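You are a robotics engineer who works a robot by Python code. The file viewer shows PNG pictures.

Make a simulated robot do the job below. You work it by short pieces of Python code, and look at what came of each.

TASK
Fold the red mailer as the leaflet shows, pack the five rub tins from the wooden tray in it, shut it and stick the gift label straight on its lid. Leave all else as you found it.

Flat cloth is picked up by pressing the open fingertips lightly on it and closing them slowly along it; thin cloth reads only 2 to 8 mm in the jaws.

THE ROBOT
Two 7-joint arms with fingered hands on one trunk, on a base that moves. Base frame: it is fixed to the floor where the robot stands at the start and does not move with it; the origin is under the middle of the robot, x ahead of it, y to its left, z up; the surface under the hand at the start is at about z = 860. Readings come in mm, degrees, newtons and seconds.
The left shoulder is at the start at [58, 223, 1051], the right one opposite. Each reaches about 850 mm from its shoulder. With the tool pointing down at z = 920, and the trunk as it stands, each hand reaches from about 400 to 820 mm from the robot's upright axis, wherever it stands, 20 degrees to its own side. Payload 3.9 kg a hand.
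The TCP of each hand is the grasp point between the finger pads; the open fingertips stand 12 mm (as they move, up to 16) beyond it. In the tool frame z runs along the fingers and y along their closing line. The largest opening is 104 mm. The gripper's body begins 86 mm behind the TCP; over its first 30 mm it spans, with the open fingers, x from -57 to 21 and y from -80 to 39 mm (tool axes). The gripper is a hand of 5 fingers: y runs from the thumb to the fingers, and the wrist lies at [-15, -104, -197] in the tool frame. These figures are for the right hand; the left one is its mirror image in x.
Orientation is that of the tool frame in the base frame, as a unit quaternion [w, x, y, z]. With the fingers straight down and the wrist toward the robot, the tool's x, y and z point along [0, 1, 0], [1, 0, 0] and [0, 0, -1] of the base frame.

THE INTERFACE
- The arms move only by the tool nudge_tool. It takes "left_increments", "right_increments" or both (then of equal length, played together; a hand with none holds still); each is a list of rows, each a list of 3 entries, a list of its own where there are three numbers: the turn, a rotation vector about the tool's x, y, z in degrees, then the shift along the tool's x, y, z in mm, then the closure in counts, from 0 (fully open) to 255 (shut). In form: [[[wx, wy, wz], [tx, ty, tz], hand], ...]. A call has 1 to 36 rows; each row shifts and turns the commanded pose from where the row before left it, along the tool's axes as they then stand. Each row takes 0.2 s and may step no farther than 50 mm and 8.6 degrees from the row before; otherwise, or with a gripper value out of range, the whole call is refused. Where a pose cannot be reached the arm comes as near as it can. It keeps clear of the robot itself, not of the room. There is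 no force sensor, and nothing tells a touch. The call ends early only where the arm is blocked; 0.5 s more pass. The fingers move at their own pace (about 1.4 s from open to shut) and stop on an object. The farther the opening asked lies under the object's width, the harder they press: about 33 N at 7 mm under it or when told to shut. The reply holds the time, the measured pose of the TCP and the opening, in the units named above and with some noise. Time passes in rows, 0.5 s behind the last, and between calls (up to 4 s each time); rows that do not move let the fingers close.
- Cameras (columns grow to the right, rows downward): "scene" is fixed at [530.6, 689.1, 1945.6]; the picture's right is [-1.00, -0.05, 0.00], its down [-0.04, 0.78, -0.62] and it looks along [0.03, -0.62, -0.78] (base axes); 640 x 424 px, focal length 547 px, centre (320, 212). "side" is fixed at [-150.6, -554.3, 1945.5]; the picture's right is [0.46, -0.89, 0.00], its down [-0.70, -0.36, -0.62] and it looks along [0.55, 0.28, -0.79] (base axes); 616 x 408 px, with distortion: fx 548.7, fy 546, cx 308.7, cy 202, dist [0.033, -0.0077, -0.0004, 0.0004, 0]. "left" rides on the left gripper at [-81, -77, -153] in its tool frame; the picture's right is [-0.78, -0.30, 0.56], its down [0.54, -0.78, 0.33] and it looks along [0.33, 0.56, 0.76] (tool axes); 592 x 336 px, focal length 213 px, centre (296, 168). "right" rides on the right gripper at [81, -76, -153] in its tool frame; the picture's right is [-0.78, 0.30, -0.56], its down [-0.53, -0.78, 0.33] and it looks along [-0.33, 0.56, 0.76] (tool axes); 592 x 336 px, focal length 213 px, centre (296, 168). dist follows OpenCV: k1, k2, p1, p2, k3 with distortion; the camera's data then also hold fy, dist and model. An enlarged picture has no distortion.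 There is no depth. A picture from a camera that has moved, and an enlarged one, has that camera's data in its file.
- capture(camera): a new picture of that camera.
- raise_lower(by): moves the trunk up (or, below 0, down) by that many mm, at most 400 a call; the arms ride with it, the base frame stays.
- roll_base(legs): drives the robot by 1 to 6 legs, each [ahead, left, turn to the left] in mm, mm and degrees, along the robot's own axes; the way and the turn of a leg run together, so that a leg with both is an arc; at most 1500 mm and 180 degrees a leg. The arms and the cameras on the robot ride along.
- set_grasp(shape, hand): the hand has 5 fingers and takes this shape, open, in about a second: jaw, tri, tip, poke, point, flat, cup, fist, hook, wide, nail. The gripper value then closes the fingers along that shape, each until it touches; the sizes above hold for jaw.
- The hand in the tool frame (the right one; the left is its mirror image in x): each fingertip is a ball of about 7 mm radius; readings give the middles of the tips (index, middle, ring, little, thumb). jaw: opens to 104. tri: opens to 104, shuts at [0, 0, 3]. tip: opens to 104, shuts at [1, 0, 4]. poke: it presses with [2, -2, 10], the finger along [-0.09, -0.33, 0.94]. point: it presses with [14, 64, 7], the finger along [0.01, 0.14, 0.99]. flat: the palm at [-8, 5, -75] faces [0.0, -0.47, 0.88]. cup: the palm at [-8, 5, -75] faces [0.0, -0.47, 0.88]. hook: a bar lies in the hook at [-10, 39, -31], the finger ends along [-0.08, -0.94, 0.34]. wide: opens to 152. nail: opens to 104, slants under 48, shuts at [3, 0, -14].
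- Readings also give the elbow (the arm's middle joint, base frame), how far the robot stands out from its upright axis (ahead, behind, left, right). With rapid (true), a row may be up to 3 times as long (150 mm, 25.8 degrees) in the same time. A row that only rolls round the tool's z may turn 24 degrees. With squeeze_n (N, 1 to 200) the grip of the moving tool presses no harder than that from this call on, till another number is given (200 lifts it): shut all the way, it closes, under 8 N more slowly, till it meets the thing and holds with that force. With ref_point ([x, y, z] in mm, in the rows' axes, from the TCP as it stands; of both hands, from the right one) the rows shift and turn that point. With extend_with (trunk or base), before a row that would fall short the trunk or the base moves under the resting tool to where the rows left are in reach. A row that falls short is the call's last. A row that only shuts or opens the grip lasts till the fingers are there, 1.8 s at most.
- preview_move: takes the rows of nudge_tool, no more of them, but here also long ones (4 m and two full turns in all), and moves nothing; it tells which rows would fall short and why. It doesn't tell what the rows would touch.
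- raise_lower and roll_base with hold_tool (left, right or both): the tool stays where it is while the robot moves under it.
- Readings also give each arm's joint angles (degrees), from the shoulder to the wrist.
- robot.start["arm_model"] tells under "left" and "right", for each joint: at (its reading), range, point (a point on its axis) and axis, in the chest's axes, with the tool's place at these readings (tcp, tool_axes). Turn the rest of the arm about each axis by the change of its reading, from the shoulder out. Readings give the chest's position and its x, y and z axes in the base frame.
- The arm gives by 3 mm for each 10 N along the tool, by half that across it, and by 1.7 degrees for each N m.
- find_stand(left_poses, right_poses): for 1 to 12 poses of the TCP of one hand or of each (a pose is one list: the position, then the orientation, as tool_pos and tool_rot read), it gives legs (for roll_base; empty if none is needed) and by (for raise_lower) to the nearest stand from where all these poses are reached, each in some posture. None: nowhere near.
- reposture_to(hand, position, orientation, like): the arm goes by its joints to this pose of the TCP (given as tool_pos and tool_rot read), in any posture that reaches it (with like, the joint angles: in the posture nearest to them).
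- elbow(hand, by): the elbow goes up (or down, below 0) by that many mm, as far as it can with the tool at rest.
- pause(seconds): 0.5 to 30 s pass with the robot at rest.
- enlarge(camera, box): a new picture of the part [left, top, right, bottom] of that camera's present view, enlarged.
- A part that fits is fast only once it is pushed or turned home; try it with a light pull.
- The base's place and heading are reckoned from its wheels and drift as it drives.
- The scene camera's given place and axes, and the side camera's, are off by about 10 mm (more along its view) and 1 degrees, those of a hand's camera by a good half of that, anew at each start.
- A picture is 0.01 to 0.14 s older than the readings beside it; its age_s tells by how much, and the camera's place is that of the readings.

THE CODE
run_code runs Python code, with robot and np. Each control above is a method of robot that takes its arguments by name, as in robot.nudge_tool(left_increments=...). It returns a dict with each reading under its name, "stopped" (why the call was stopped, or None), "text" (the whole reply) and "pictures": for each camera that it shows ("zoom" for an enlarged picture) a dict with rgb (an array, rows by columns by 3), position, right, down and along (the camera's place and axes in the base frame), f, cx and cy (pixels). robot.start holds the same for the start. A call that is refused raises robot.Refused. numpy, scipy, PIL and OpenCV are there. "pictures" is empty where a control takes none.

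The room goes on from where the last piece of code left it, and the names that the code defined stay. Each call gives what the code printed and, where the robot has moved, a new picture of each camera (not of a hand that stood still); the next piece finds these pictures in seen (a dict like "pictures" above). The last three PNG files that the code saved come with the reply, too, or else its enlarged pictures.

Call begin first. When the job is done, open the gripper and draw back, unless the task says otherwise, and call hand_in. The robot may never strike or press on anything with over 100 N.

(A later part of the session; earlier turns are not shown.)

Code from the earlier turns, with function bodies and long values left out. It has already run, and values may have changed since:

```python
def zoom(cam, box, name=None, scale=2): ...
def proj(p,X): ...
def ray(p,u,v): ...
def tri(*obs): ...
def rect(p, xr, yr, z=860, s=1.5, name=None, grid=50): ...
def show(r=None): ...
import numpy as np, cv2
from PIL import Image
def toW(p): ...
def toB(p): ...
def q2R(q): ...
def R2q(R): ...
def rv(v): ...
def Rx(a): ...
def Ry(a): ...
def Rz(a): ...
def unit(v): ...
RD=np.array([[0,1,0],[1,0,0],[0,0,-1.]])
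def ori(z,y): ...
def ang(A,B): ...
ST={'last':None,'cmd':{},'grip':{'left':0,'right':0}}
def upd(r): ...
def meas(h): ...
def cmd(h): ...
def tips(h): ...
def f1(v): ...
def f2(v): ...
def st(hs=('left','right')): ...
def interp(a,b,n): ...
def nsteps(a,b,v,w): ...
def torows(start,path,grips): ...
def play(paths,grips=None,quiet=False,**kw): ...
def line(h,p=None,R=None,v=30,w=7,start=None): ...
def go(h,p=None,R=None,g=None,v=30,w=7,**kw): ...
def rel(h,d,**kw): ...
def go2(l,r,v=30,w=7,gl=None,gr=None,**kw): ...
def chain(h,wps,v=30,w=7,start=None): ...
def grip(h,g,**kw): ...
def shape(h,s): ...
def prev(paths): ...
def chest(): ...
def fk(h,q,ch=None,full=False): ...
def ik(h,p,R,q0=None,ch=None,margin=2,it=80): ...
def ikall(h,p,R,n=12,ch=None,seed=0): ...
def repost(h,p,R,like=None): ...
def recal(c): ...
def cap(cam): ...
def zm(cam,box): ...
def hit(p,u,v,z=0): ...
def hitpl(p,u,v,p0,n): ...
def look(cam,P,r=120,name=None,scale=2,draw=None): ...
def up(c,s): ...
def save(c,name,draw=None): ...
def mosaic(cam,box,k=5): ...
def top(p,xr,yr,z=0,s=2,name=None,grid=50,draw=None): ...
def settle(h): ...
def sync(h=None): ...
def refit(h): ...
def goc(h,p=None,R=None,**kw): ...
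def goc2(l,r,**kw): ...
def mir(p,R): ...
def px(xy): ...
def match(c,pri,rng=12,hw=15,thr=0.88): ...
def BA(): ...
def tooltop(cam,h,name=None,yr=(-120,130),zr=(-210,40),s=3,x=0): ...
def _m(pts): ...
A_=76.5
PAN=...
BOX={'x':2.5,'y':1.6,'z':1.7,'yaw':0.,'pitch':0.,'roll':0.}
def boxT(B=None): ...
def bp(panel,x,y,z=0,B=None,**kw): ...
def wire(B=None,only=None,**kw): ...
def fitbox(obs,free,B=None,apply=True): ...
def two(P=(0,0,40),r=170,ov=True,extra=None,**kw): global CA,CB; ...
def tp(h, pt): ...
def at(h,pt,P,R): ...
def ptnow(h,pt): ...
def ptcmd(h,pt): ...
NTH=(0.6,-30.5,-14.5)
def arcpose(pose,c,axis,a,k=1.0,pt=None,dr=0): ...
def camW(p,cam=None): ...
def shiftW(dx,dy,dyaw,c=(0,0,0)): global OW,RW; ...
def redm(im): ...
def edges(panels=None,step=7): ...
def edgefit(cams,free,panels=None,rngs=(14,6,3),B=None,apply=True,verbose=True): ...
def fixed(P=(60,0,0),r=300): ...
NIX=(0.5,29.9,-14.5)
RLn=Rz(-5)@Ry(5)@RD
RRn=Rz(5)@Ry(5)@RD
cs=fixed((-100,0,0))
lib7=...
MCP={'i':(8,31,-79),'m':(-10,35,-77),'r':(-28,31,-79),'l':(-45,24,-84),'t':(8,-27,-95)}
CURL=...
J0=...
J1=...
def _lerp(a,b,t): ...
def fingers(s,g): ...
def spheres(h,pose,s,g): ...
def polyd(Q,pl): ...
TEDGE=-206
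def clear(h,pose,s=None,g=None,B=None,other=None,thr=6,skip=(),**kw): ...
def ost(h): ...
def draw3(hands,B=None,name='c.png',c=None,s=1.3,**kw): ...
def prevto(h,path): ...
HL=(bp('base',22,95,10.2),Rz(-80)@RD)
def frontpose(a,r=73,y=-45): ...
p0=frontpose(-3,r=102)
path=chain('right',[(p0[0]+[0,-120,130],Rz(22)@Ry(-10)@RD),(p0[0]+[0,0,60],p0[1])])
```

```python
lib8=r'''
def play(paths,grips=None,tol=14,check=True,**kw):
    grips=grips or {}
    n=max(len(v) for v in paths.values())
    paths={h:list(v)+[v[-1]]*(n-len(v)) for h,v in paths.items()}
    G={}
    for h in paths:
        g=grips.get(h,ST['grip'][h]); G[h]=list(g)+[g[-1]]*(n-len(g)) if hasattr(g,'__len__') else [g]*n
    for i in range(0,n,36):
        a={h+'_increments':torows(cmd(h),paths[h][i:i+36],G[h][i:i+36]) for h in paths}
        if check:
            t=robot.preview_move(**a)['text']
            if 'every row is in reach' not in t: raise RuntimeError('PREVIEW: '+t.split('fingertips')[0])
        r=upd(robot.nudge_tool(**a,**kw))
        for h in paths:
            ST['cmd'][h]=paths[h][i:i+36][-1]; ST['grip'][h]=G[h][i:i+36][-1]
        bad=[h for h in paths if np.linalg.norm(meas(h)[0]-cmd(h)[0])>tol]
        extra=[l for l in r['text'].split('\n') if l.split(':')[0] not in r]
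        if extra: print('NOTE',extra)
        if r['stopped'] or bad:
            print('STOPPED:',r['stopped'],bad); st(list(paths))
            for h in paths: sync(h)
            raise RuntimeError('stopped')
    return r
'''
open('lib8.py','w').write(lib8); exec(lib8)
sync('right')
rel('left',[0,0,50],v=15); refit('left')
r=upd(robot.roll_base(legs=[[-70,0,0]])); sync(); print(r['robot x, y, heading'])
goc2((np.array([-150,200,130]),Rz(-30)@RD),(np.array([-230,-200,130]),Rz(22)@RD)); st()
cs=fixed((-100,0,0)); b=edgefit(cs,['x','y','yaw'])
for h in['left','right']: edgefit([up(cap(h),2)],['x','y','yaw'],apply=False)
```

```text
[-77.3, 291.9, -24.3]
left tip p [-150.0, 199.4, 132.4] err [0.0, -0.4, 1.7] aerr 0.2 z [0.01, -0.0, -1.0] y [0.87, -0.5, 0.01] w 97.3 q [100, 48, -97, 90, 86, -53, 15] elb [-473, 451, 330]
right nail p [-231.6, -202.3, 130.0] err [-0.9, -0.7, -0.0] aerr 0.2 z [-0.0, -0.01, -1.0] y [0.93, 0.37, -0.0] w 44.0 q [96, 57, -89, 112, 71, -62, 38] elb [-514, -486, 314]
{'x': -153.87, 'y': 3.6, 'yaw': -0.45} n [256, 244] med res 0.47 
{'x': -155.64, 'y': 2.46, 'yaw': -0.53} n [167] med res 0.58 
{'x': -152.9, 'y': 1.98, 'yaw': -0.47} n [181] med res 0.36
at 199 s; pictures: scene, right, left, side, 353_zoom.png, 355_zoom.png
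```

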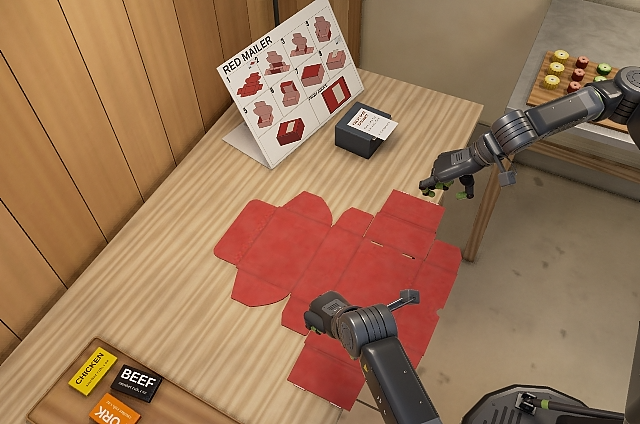

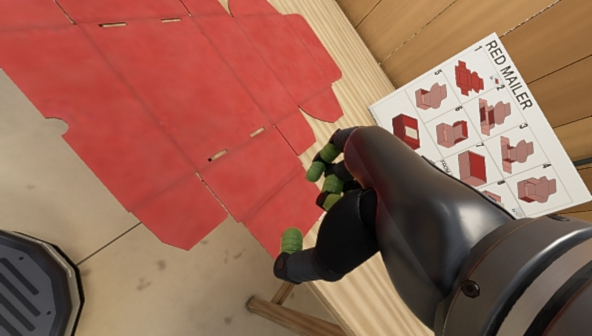

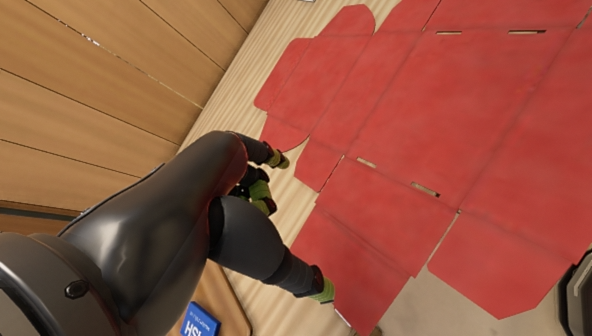

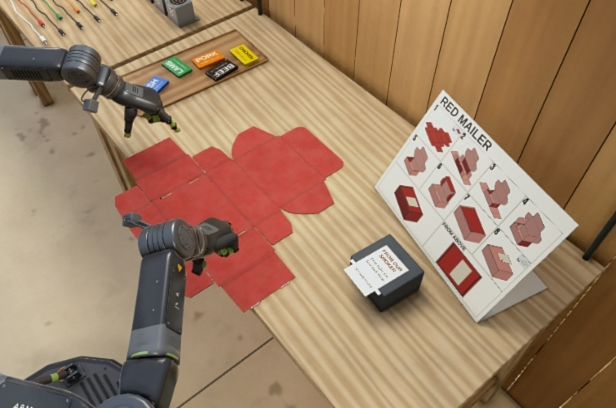

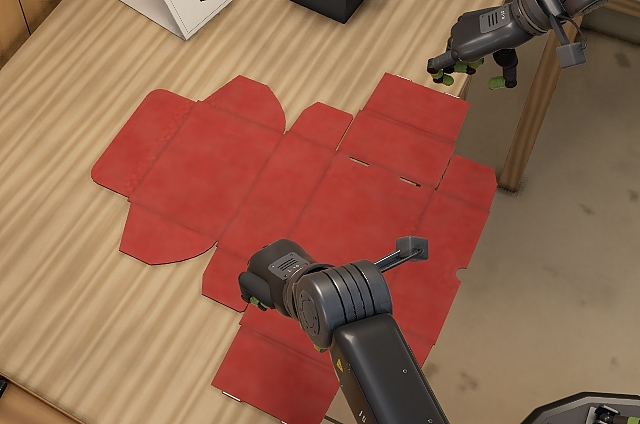

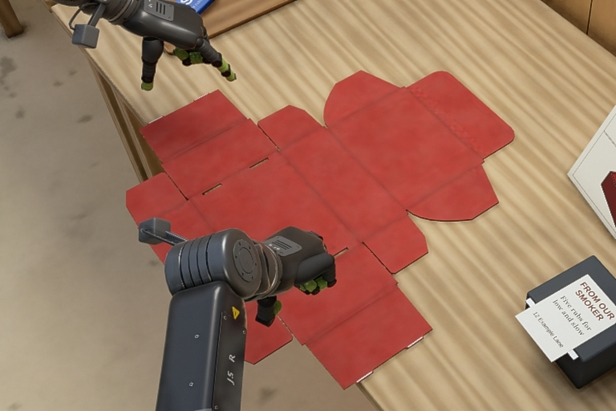

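```python
shiftW(0.3,1.2,0)
HL=(bp('base',22,95,10.2),Rz(-80)@RD)
goc('left',HL[0]+[0,0,50],HL[1]); goc('left',HL[0]+[0,0,8],HL[1],v=15)
go('left',[HL[0][0],HL[0][1],8.5],v=4)
p0=frontpose(-3,r=102)
goc('right',p0[0]+[0,0,70],p0[1]); goc('right',*p0,v=15); st('right')
go('right',*frontpose(-3),v=6)
play({'right':[frontpose(a) for a in np.arange(0,46,3)]}); st()
two((-170,0,20),200,front=45)
```

```text
right nail p [-300.5, -29.2, -9.5] err [0.1, -0.9, 1.8] aerr 0.3 z [0.42, 0.17, -0.89] y [0.83, 0.33, 0.46] w 44.0 q [65, 38, -100, 126, -10, -68, 89] elb [-470, -411, 173]
left tip p [-130.6, 96.5, 16.6] err [0.5, -1.9, 8.1] aerr 0.6 z [0.01, -0.01, -1.0] y [0.18, -0.98, 0.01] w 85.7 q [82, 24, -84, 54, 112, -62, -59] elb [-407, 338, 245]
right nail p [-258.4, -26.8, 45.4] err [-1.1, 1.5, 1.5] aerr 0.2 z [0.32, 0.13, -0.94] y [0.87, 0.35, 0.35] w 44.8 q [77, 37, -94, 122, 15, -66, 80] elb [-445, -404, 225]
at 228 s; pictures: scene, right, left, side, a.png, b.png
```

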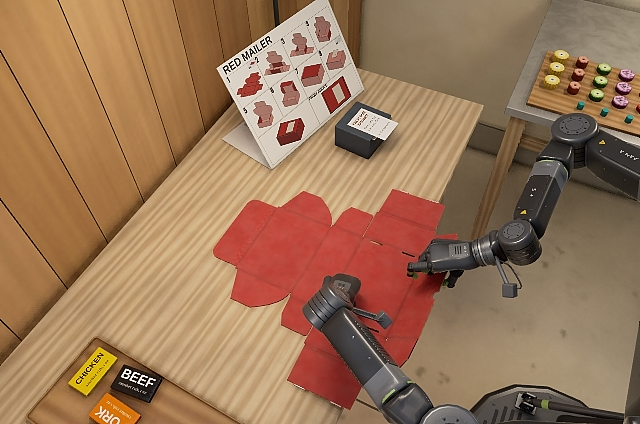

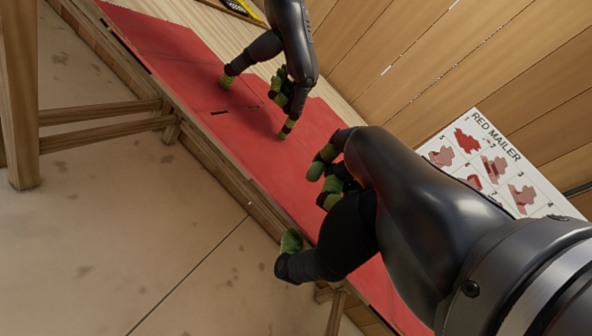

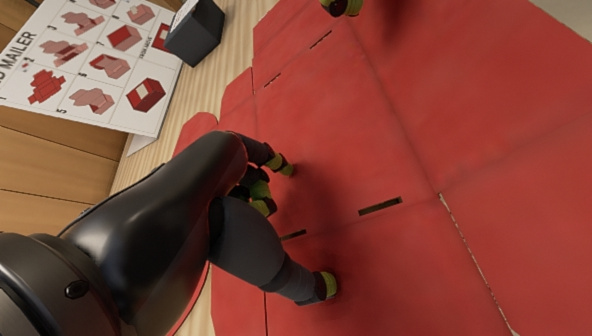

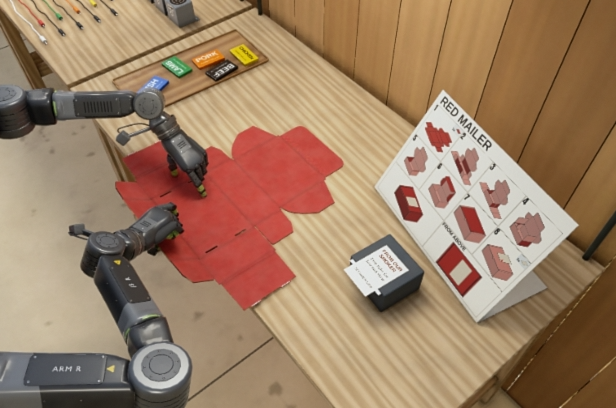

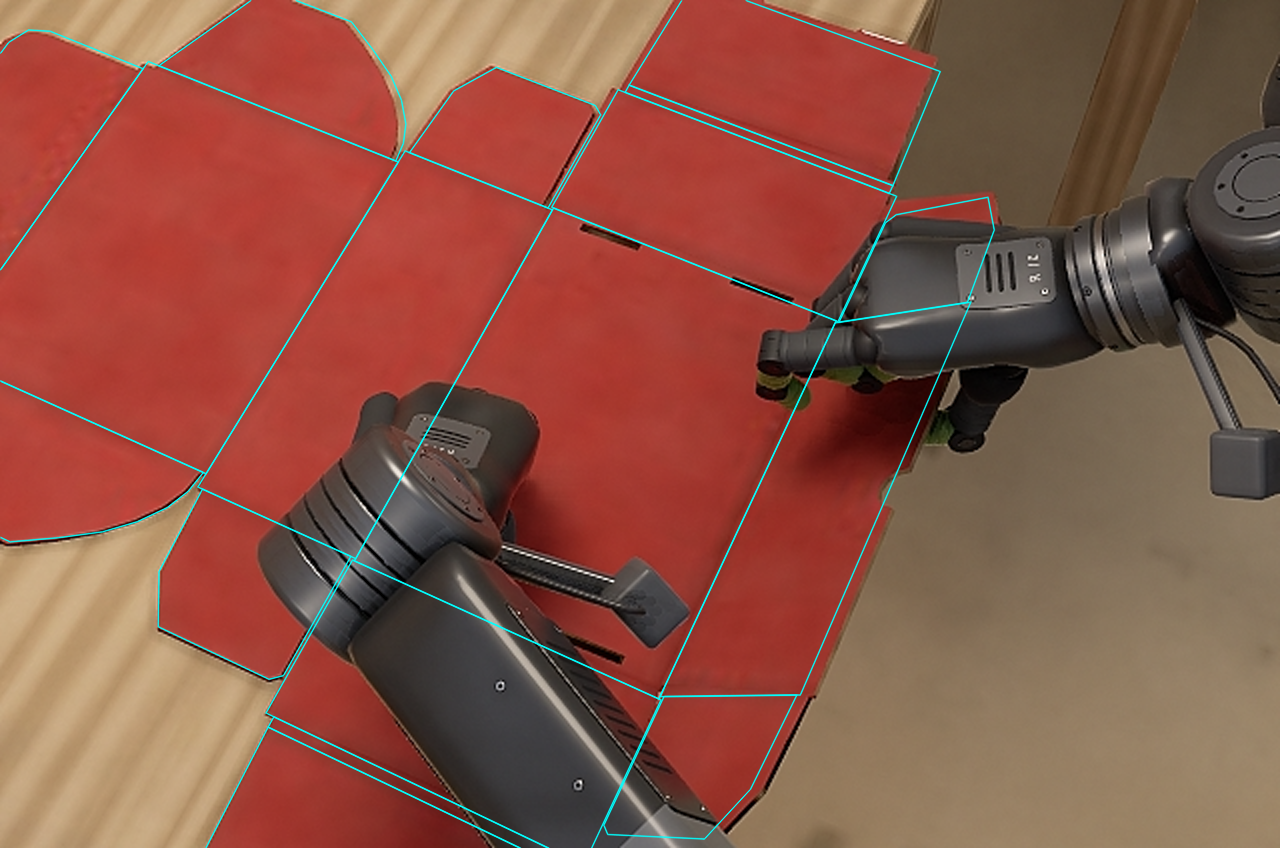

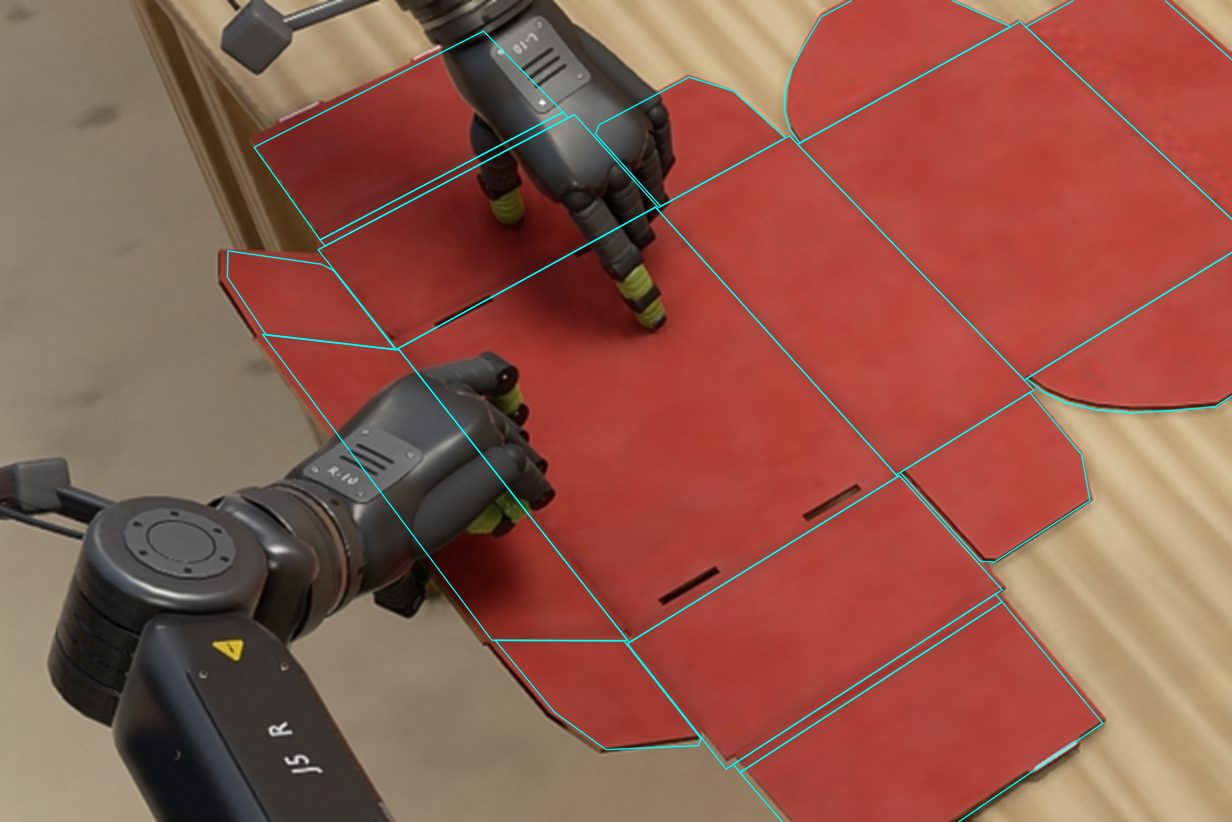

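```python
cs=fixed((-130,0,0),260); edgefit(cs,['x','y','z','yaw','pitch','front'],B=dict(BOX,front=42),apply=False,panels=['front','feL','feR','outL','outR','inL','inR'])
play({'right':[frontpose(a) for a in np.arange(42,-4,-3)]}); st()
cs=fixed((-130,0,0),260); edgefit(cs,['x','y','yaw','front'],B=dict(BOX,front=15),rngs=(25,14,6,3))
two((-170,0,20),200)
```

```text
{'x': -153.26, 'y': 3.49, 'z': 5.27, 'yaw': -0.24, 'pitch': 2.25, 'front': 39.05} n [100, 100] med res 0.34 
left tip p [-130.5, 98.8, 12.6] err [0.6, 0.4, 4.1] aerr 0.8 z [0.01, -0.01, -1.0] y [0.18, -0.98, 0.01] w 84.5 q [81, 24, -84, 54, 112, -62, -60] elb [-404, 341, 241]
right nail p [-271.7, -26.1, -9.0] err [-0.1, 2.0, 1.2] aerr 0.4 z [0.42, 0.17, -0.89] y [0.83, 0.33, 0.45] w 45.0 q [66, 37, -98, 121, -6, -64, 87] elb [-465, -406, 177]
{'x': -153.36, 'y': 3.72, 'yaw': -0.24, 'front': 12.15} n [233, 236] med res 0.38
at 242 s; pictures: scene, right, side, a.png, b.png
```

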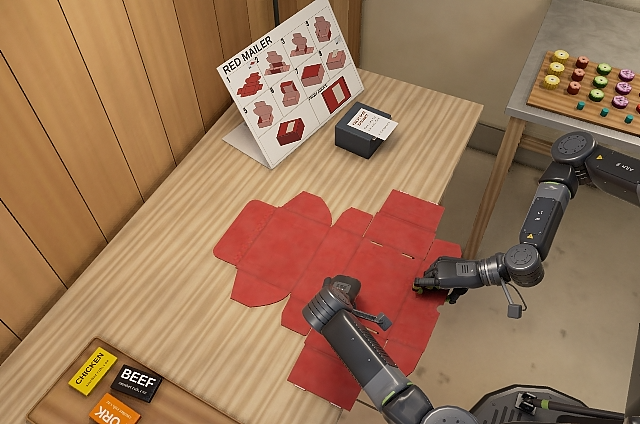

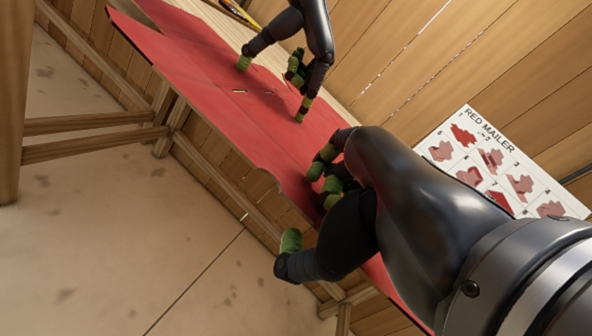

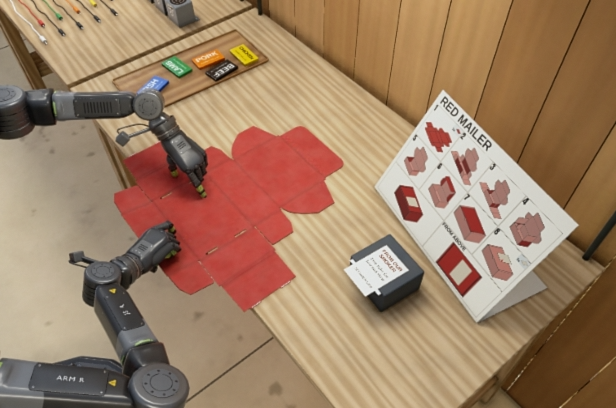

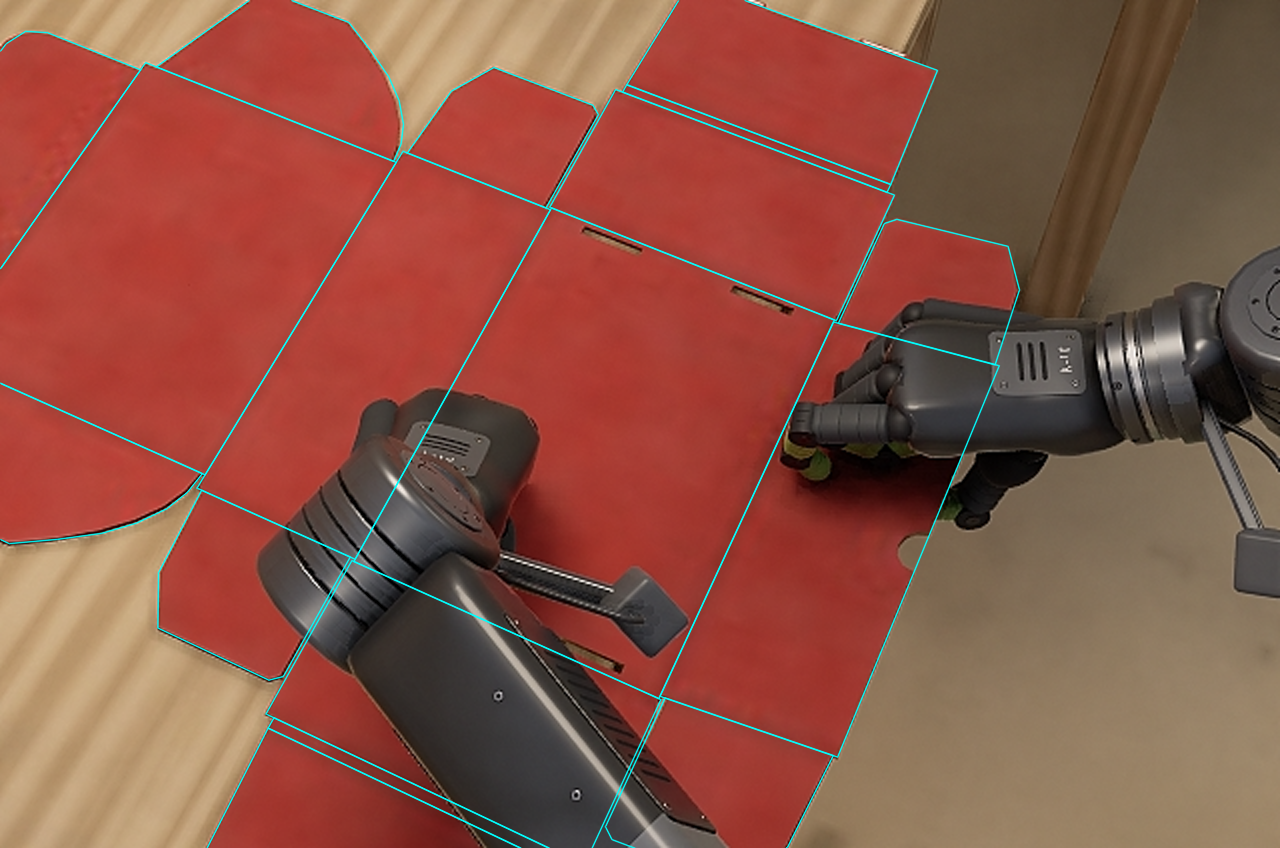

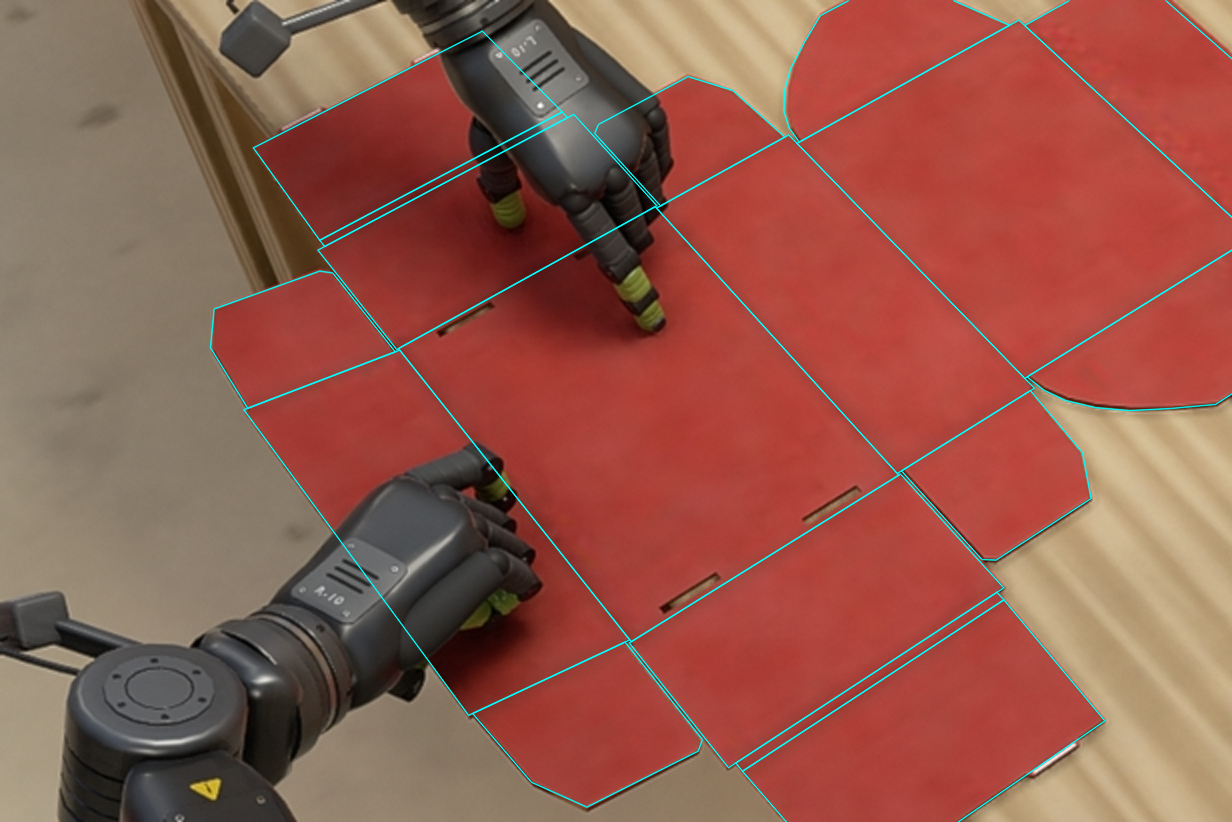

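```python
play({'right':[frontpose(a) for a in np.arange(0,111,5)]}); st()
cs=fixed((-130,0,0),260); edgefit(cs,['x','y','z','yaw','pitch'],B=dict(BOX,front=108),apply=False,panels=['outL','outR','inL','inR'])
look('scene',(-200,0,40),170,'c.png',draw=wire(front=110))
play({'right':[frontpose(a) for a in np.arange(106,57,-4)]}); st()
two((-200,0,40),170,front=80)
```

```text
left tip p [-129.5, 98.1, 13.2] err [1.6, -0.4, 4.7] aerr 0.9 z [0.01, -0.01, -1.0] y [0.18, -0.98, 0.01] w 86.3 q [81, 24, -84, 55, 112, -62, -59] elb [-410, 339, 239]
right nail p [-185.7, -27.7, 65.1] err [-1.6, 2.1, 4.1] aerr 0.4 z [0.07, 0.03, -1.0] y [0.92, 0.38, 0.07] w 45.0 q [89, 29, -93, 99, 51, -60, 59] elb [-411, -362, 278]
{'x': -145.56, 'y': 0.94, 'z': 1.49, 'yaw': 2.7, 'pitch': -0.4} n [58, 73] med res 0.20 
left tip p [-130.2, 98.3, 13.1] err [0.9, -0.1, 4.6] aerr 0.9 z [0.01, -0.01, -1.0] y [0.18, -0.98, 0.01] w 85.2 q [81, 24, -84, 54, 112, -62, -60] elb [-404, 340, 240]
right nail p [-246.2, -25.6, 56.2] err [-1.1, 3.2, 1.6] aerr 0.4 z [0.29, 0.12, -0.95] y [0.88, 0.36, 0.31] w 45.0 q [80, 36, -94, 120, 22, -65, 78] elb [-440, -399, 242]
at 261 s; pictures: scene, right, left, side, c.png, a.png, b.png
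```

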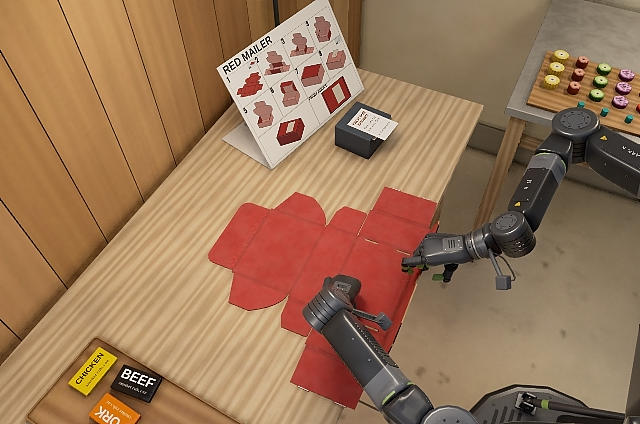

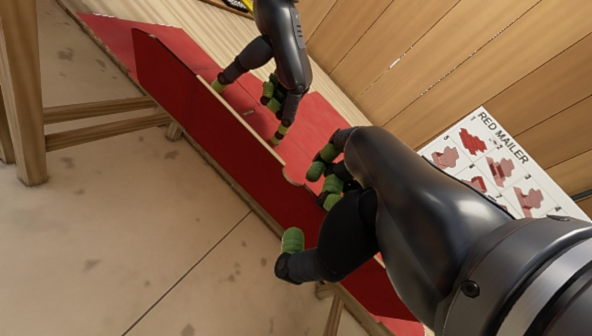

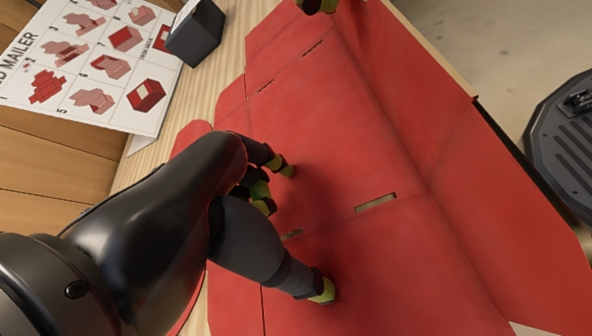

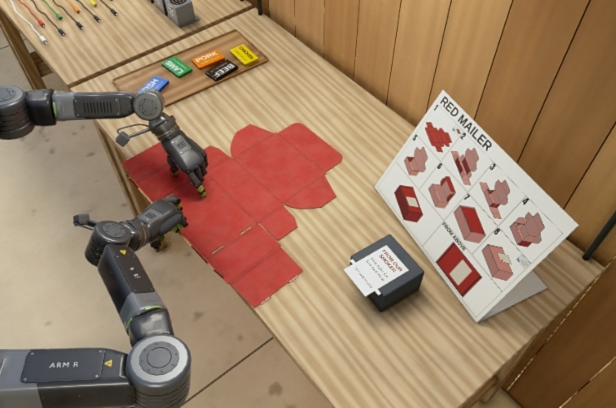

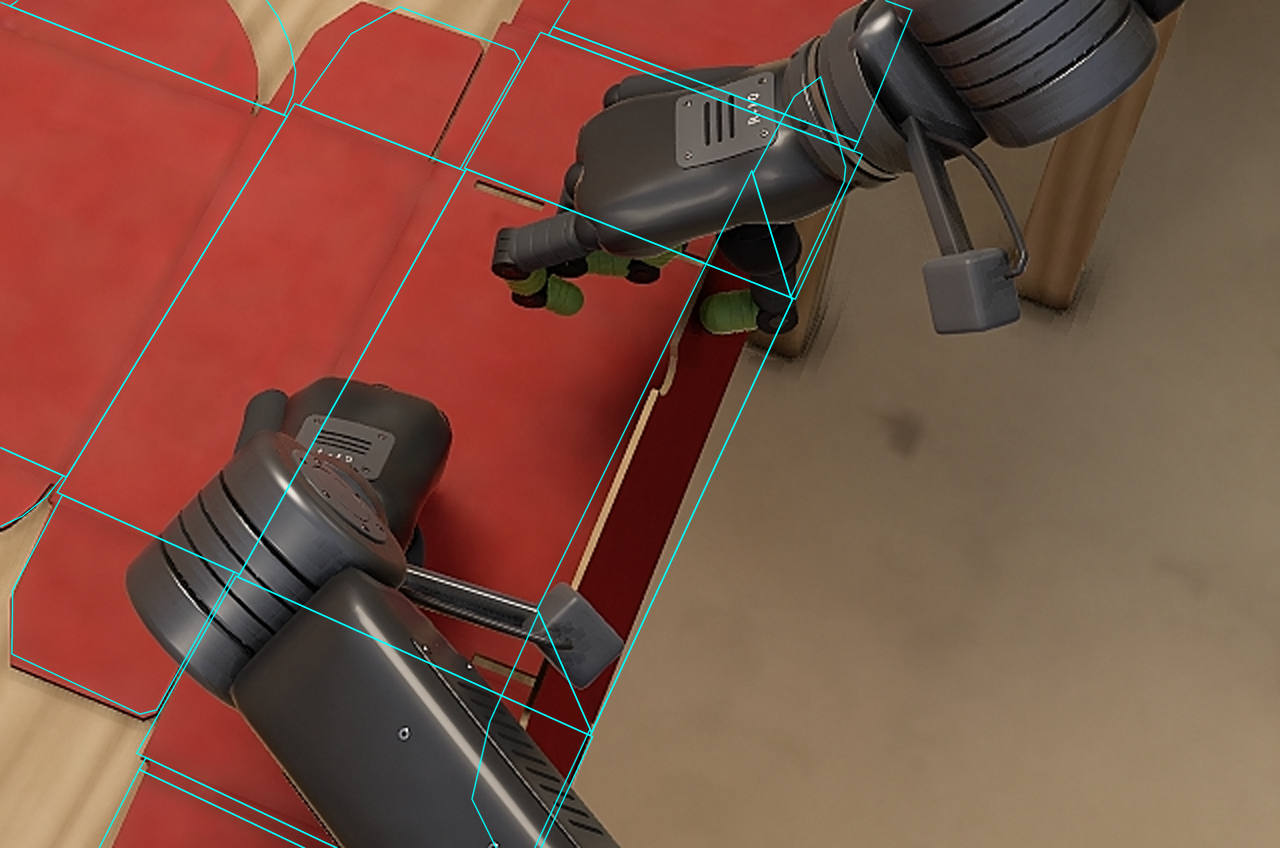

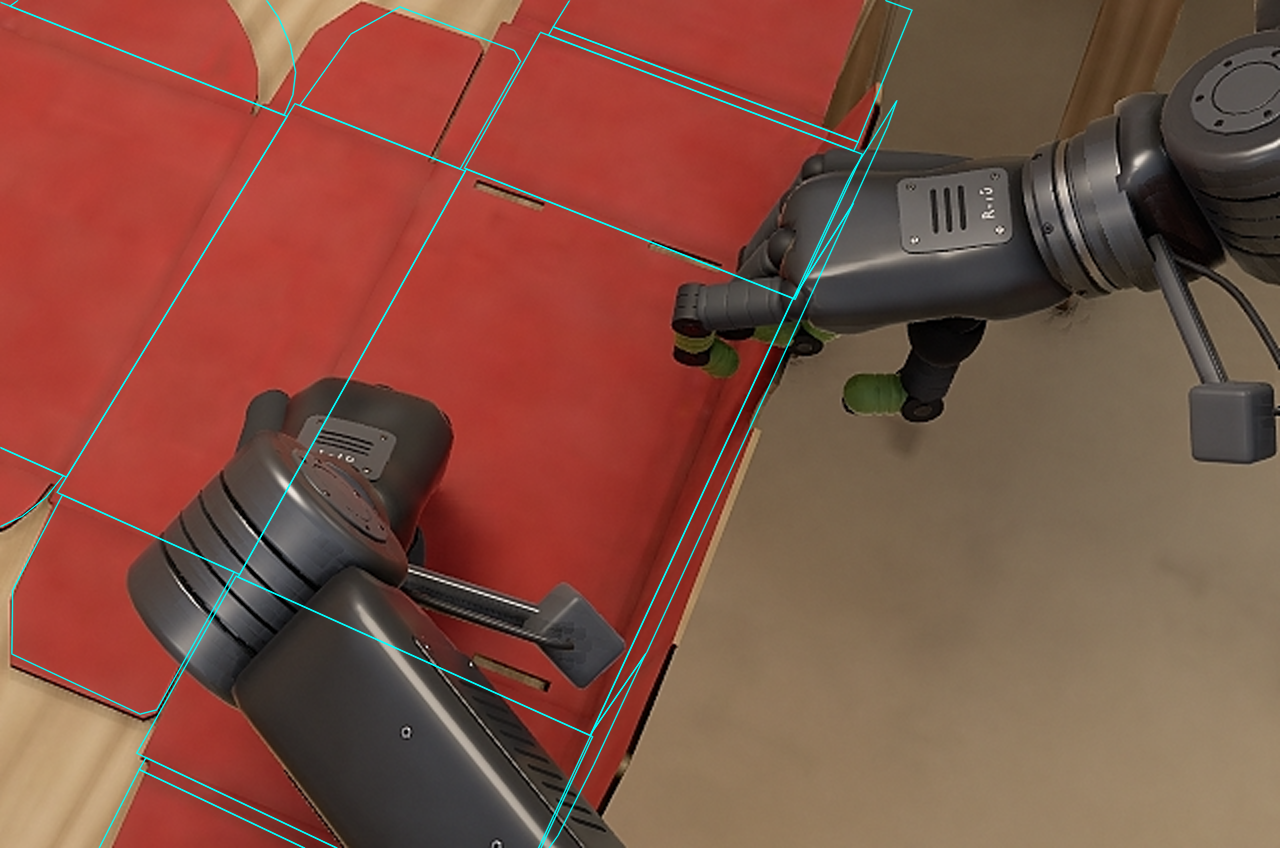

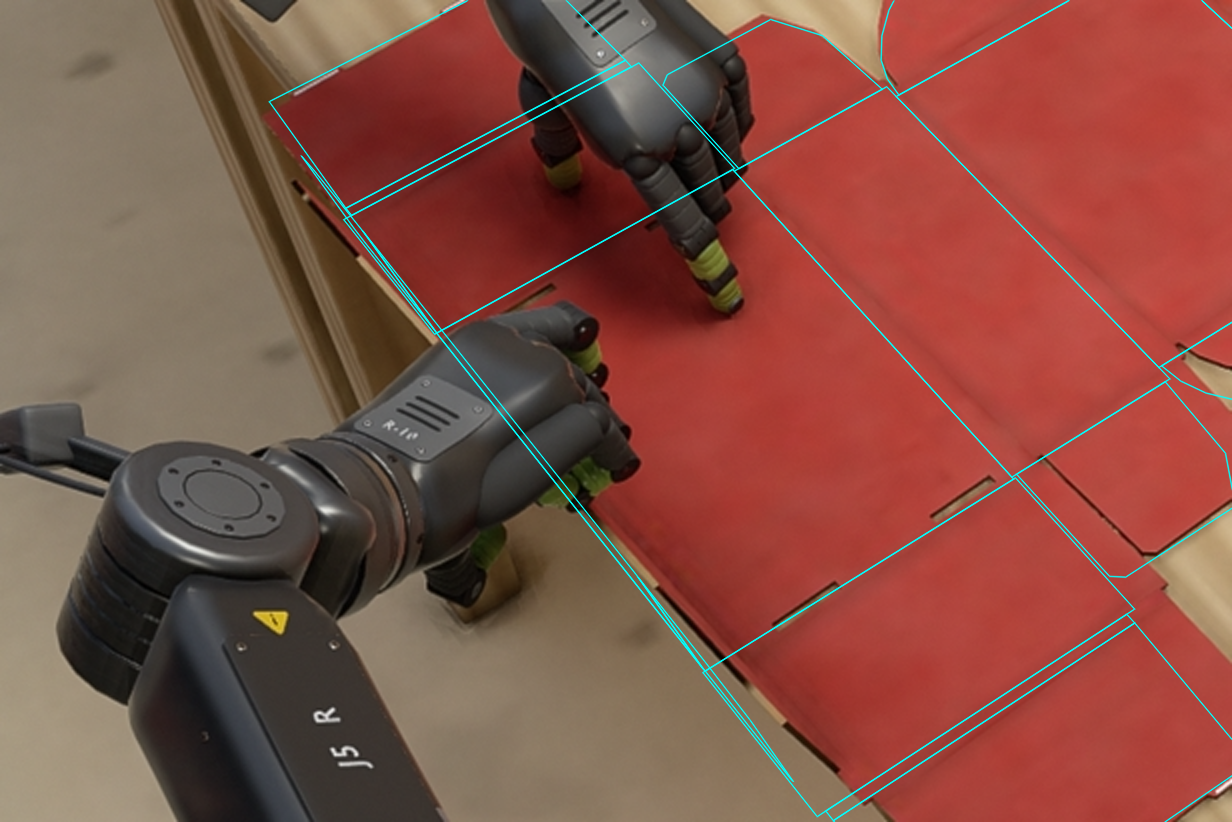

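```python
rel('right',[0,0,50],v=10); goc('right',(-290,-110,150),Rz(22)@RD)
cs=fixed((-130,0,0),280); BOX.update(x=-145.5,y=1,yaw=2.7,front=72); edgefit(cs,['x','y','yaw'],panels=[k for k in PAN if k[0]!='f'])
edgefit(cs+[up(cap('left'),2),up(cap('right'),2)],['front'],panels=['front','feL','feR'],verbose=2)
two((-200,0,40),170); save(up(cap('right'),2),'c.png',wire())
```

```text
{'x': -145.92, 'y': 0.96, 'yaw': 2.74} n [199, 216] med res 0.51 
{'front': 74.12} n [43, 48, 17, 68] med res 0.62 {'feL': 34, 'feR': 33, 'front': 109}
at 277 s; pictures: scene, right, left, side, a.png, b.png, c.png
```

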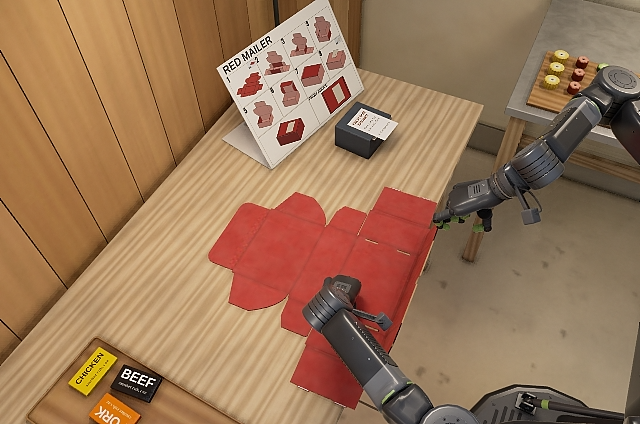

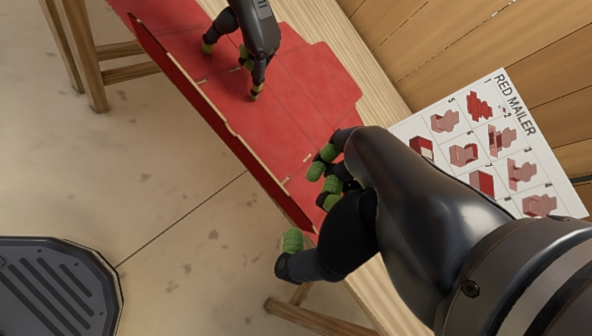

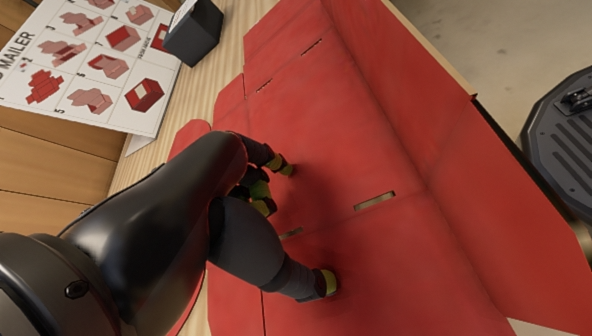

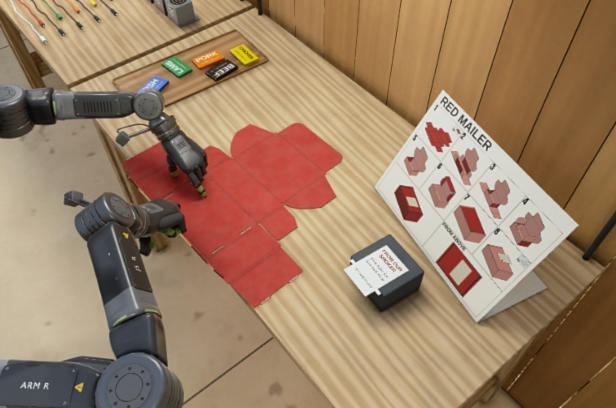

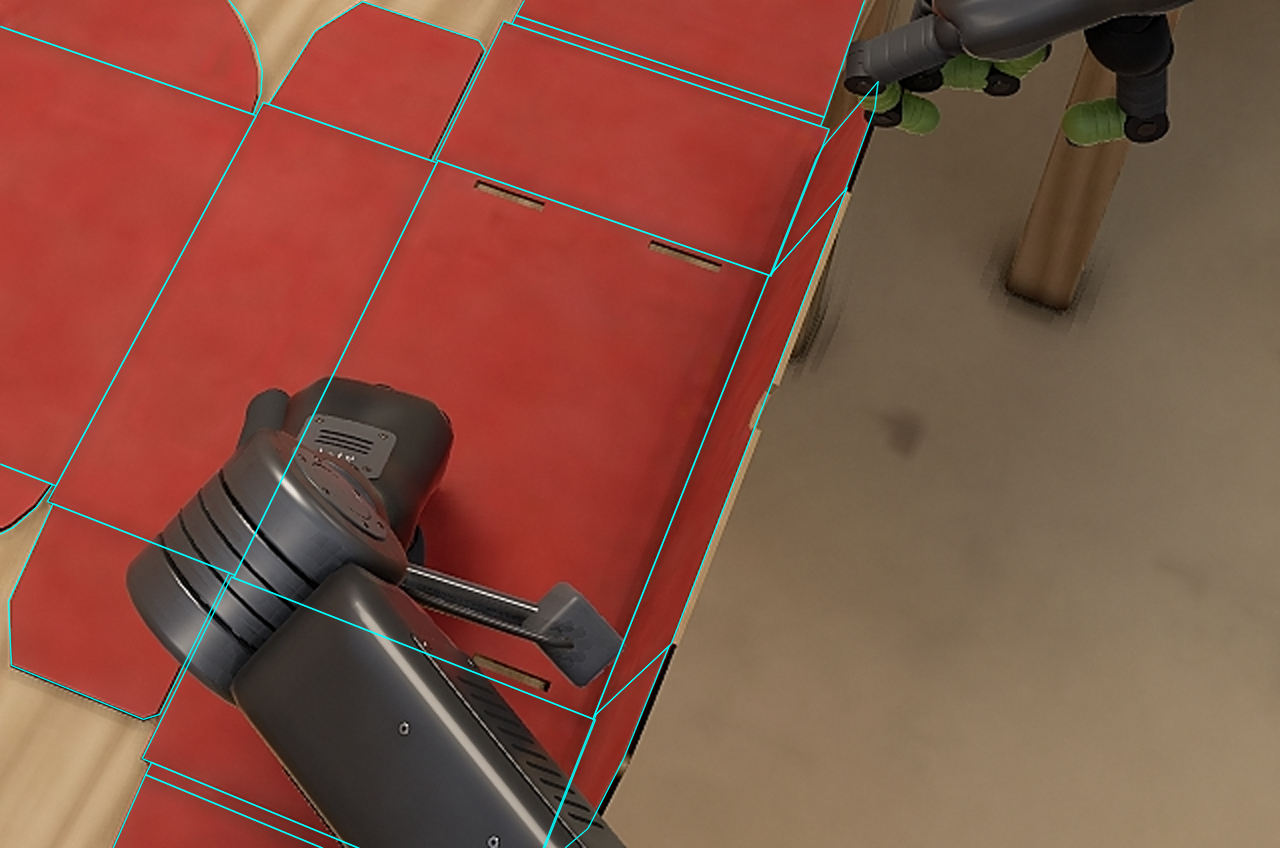

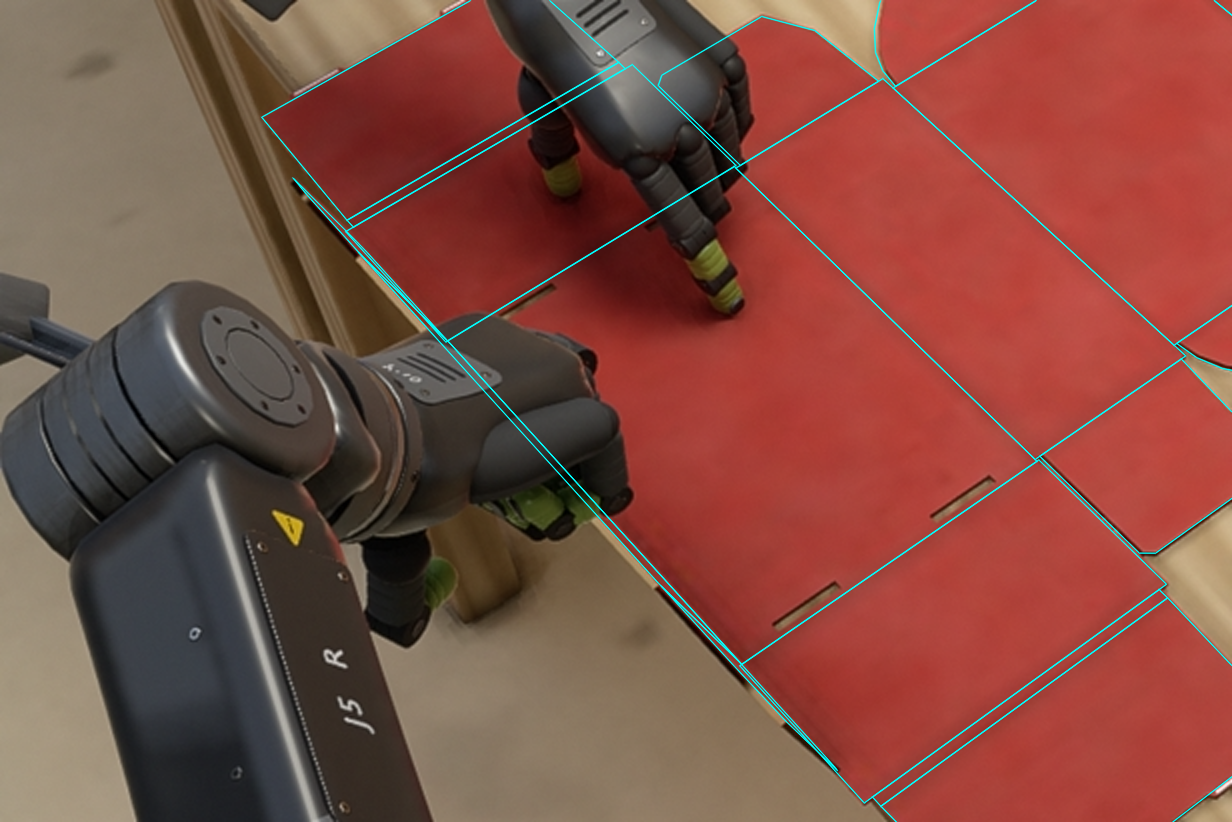

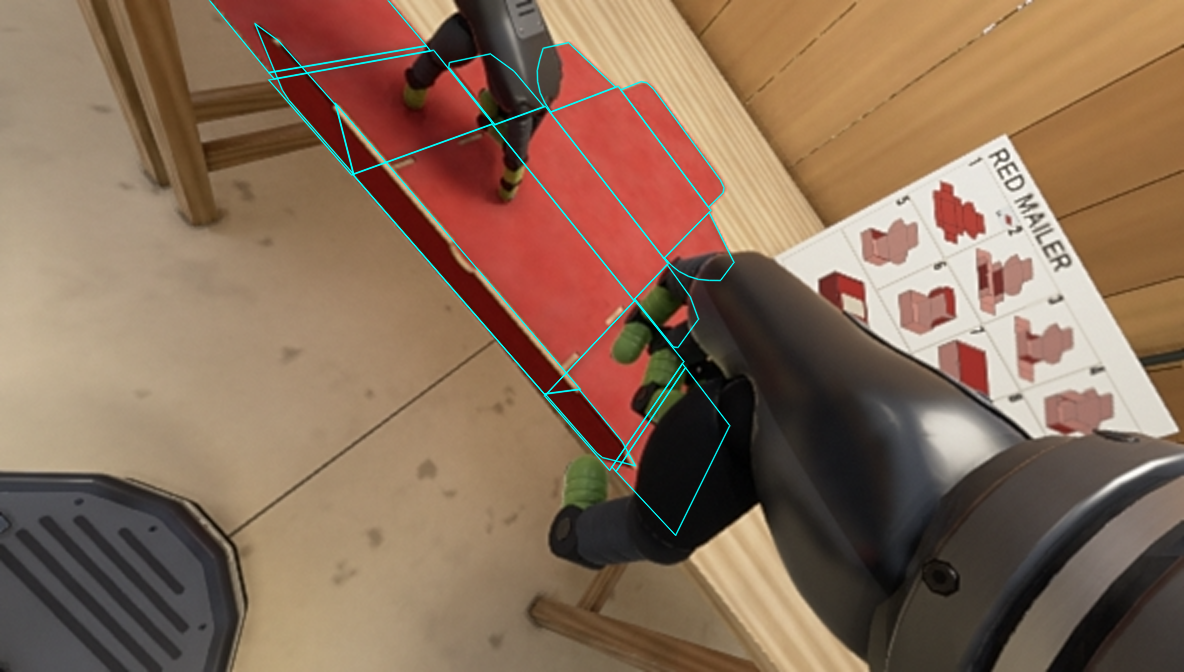

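```python
def frontpose(a,r=73,y=-12):
    R=Rz(8)@Ry(np.interp(a,[0,60,90,140],[-27,-18,-10,5]))@RD
    return at('right',NTH,bp('front',-A_-r,y,-9,front=a),R)
print(clear('right',frontpose(125),front=122,other=ost('left')))
rel('left',[0,0,-2])
p0=frontpose(62)
goc('right',p0[0]+[0,0,50],p0[1]); goc('right',*p0,v=12)
play({'right':[frontpose(a) for a in np.arange(66,123,4)]}); st()
cs=fixed((-130,0,0),280); edgefit(cs,['x','y','yaw'],panels=[k for k in PAN if k[0]!='f'])
look('scene',(-200,0,40),170,'c.png',draw=wire(front=118))
play({'right':[frontpose(a) for a in np.arange(118,77,-5)]}); rel('right',[0,0,60],v=15); refit('right')
two((-200,0,40),170,front=90)
```

```text
{'front:t3': -4.3}
left tip p [-130.5, 97.8, 13.4] err [0.6, -0.7, 6.9] aerr 1.0 z [0.01, -0.01, -1.0] y [0.18, -0.98, 0.02] w 85.2 q [82, 24, -86, 54, 114, -61, -60] elb [-405, 342, 242]
right nail p [-160.1, -8.5, 54.7] err [0.2, 1.0, 0.6] aerr 0.3 z [0.01, -0.0, -1.0] y [0.99, 0.14, 0.01] w 44.1 q [89, 19, -93, 88, 52, -69, 68] elb [-393, -309, 276]
{'x': -146.01, 'y': 0.9, 'yaw': 2.76} n [220, 216] med res 0.47
at 304 s; pictures: scene, right, side, c.png, a.png, b.png
```

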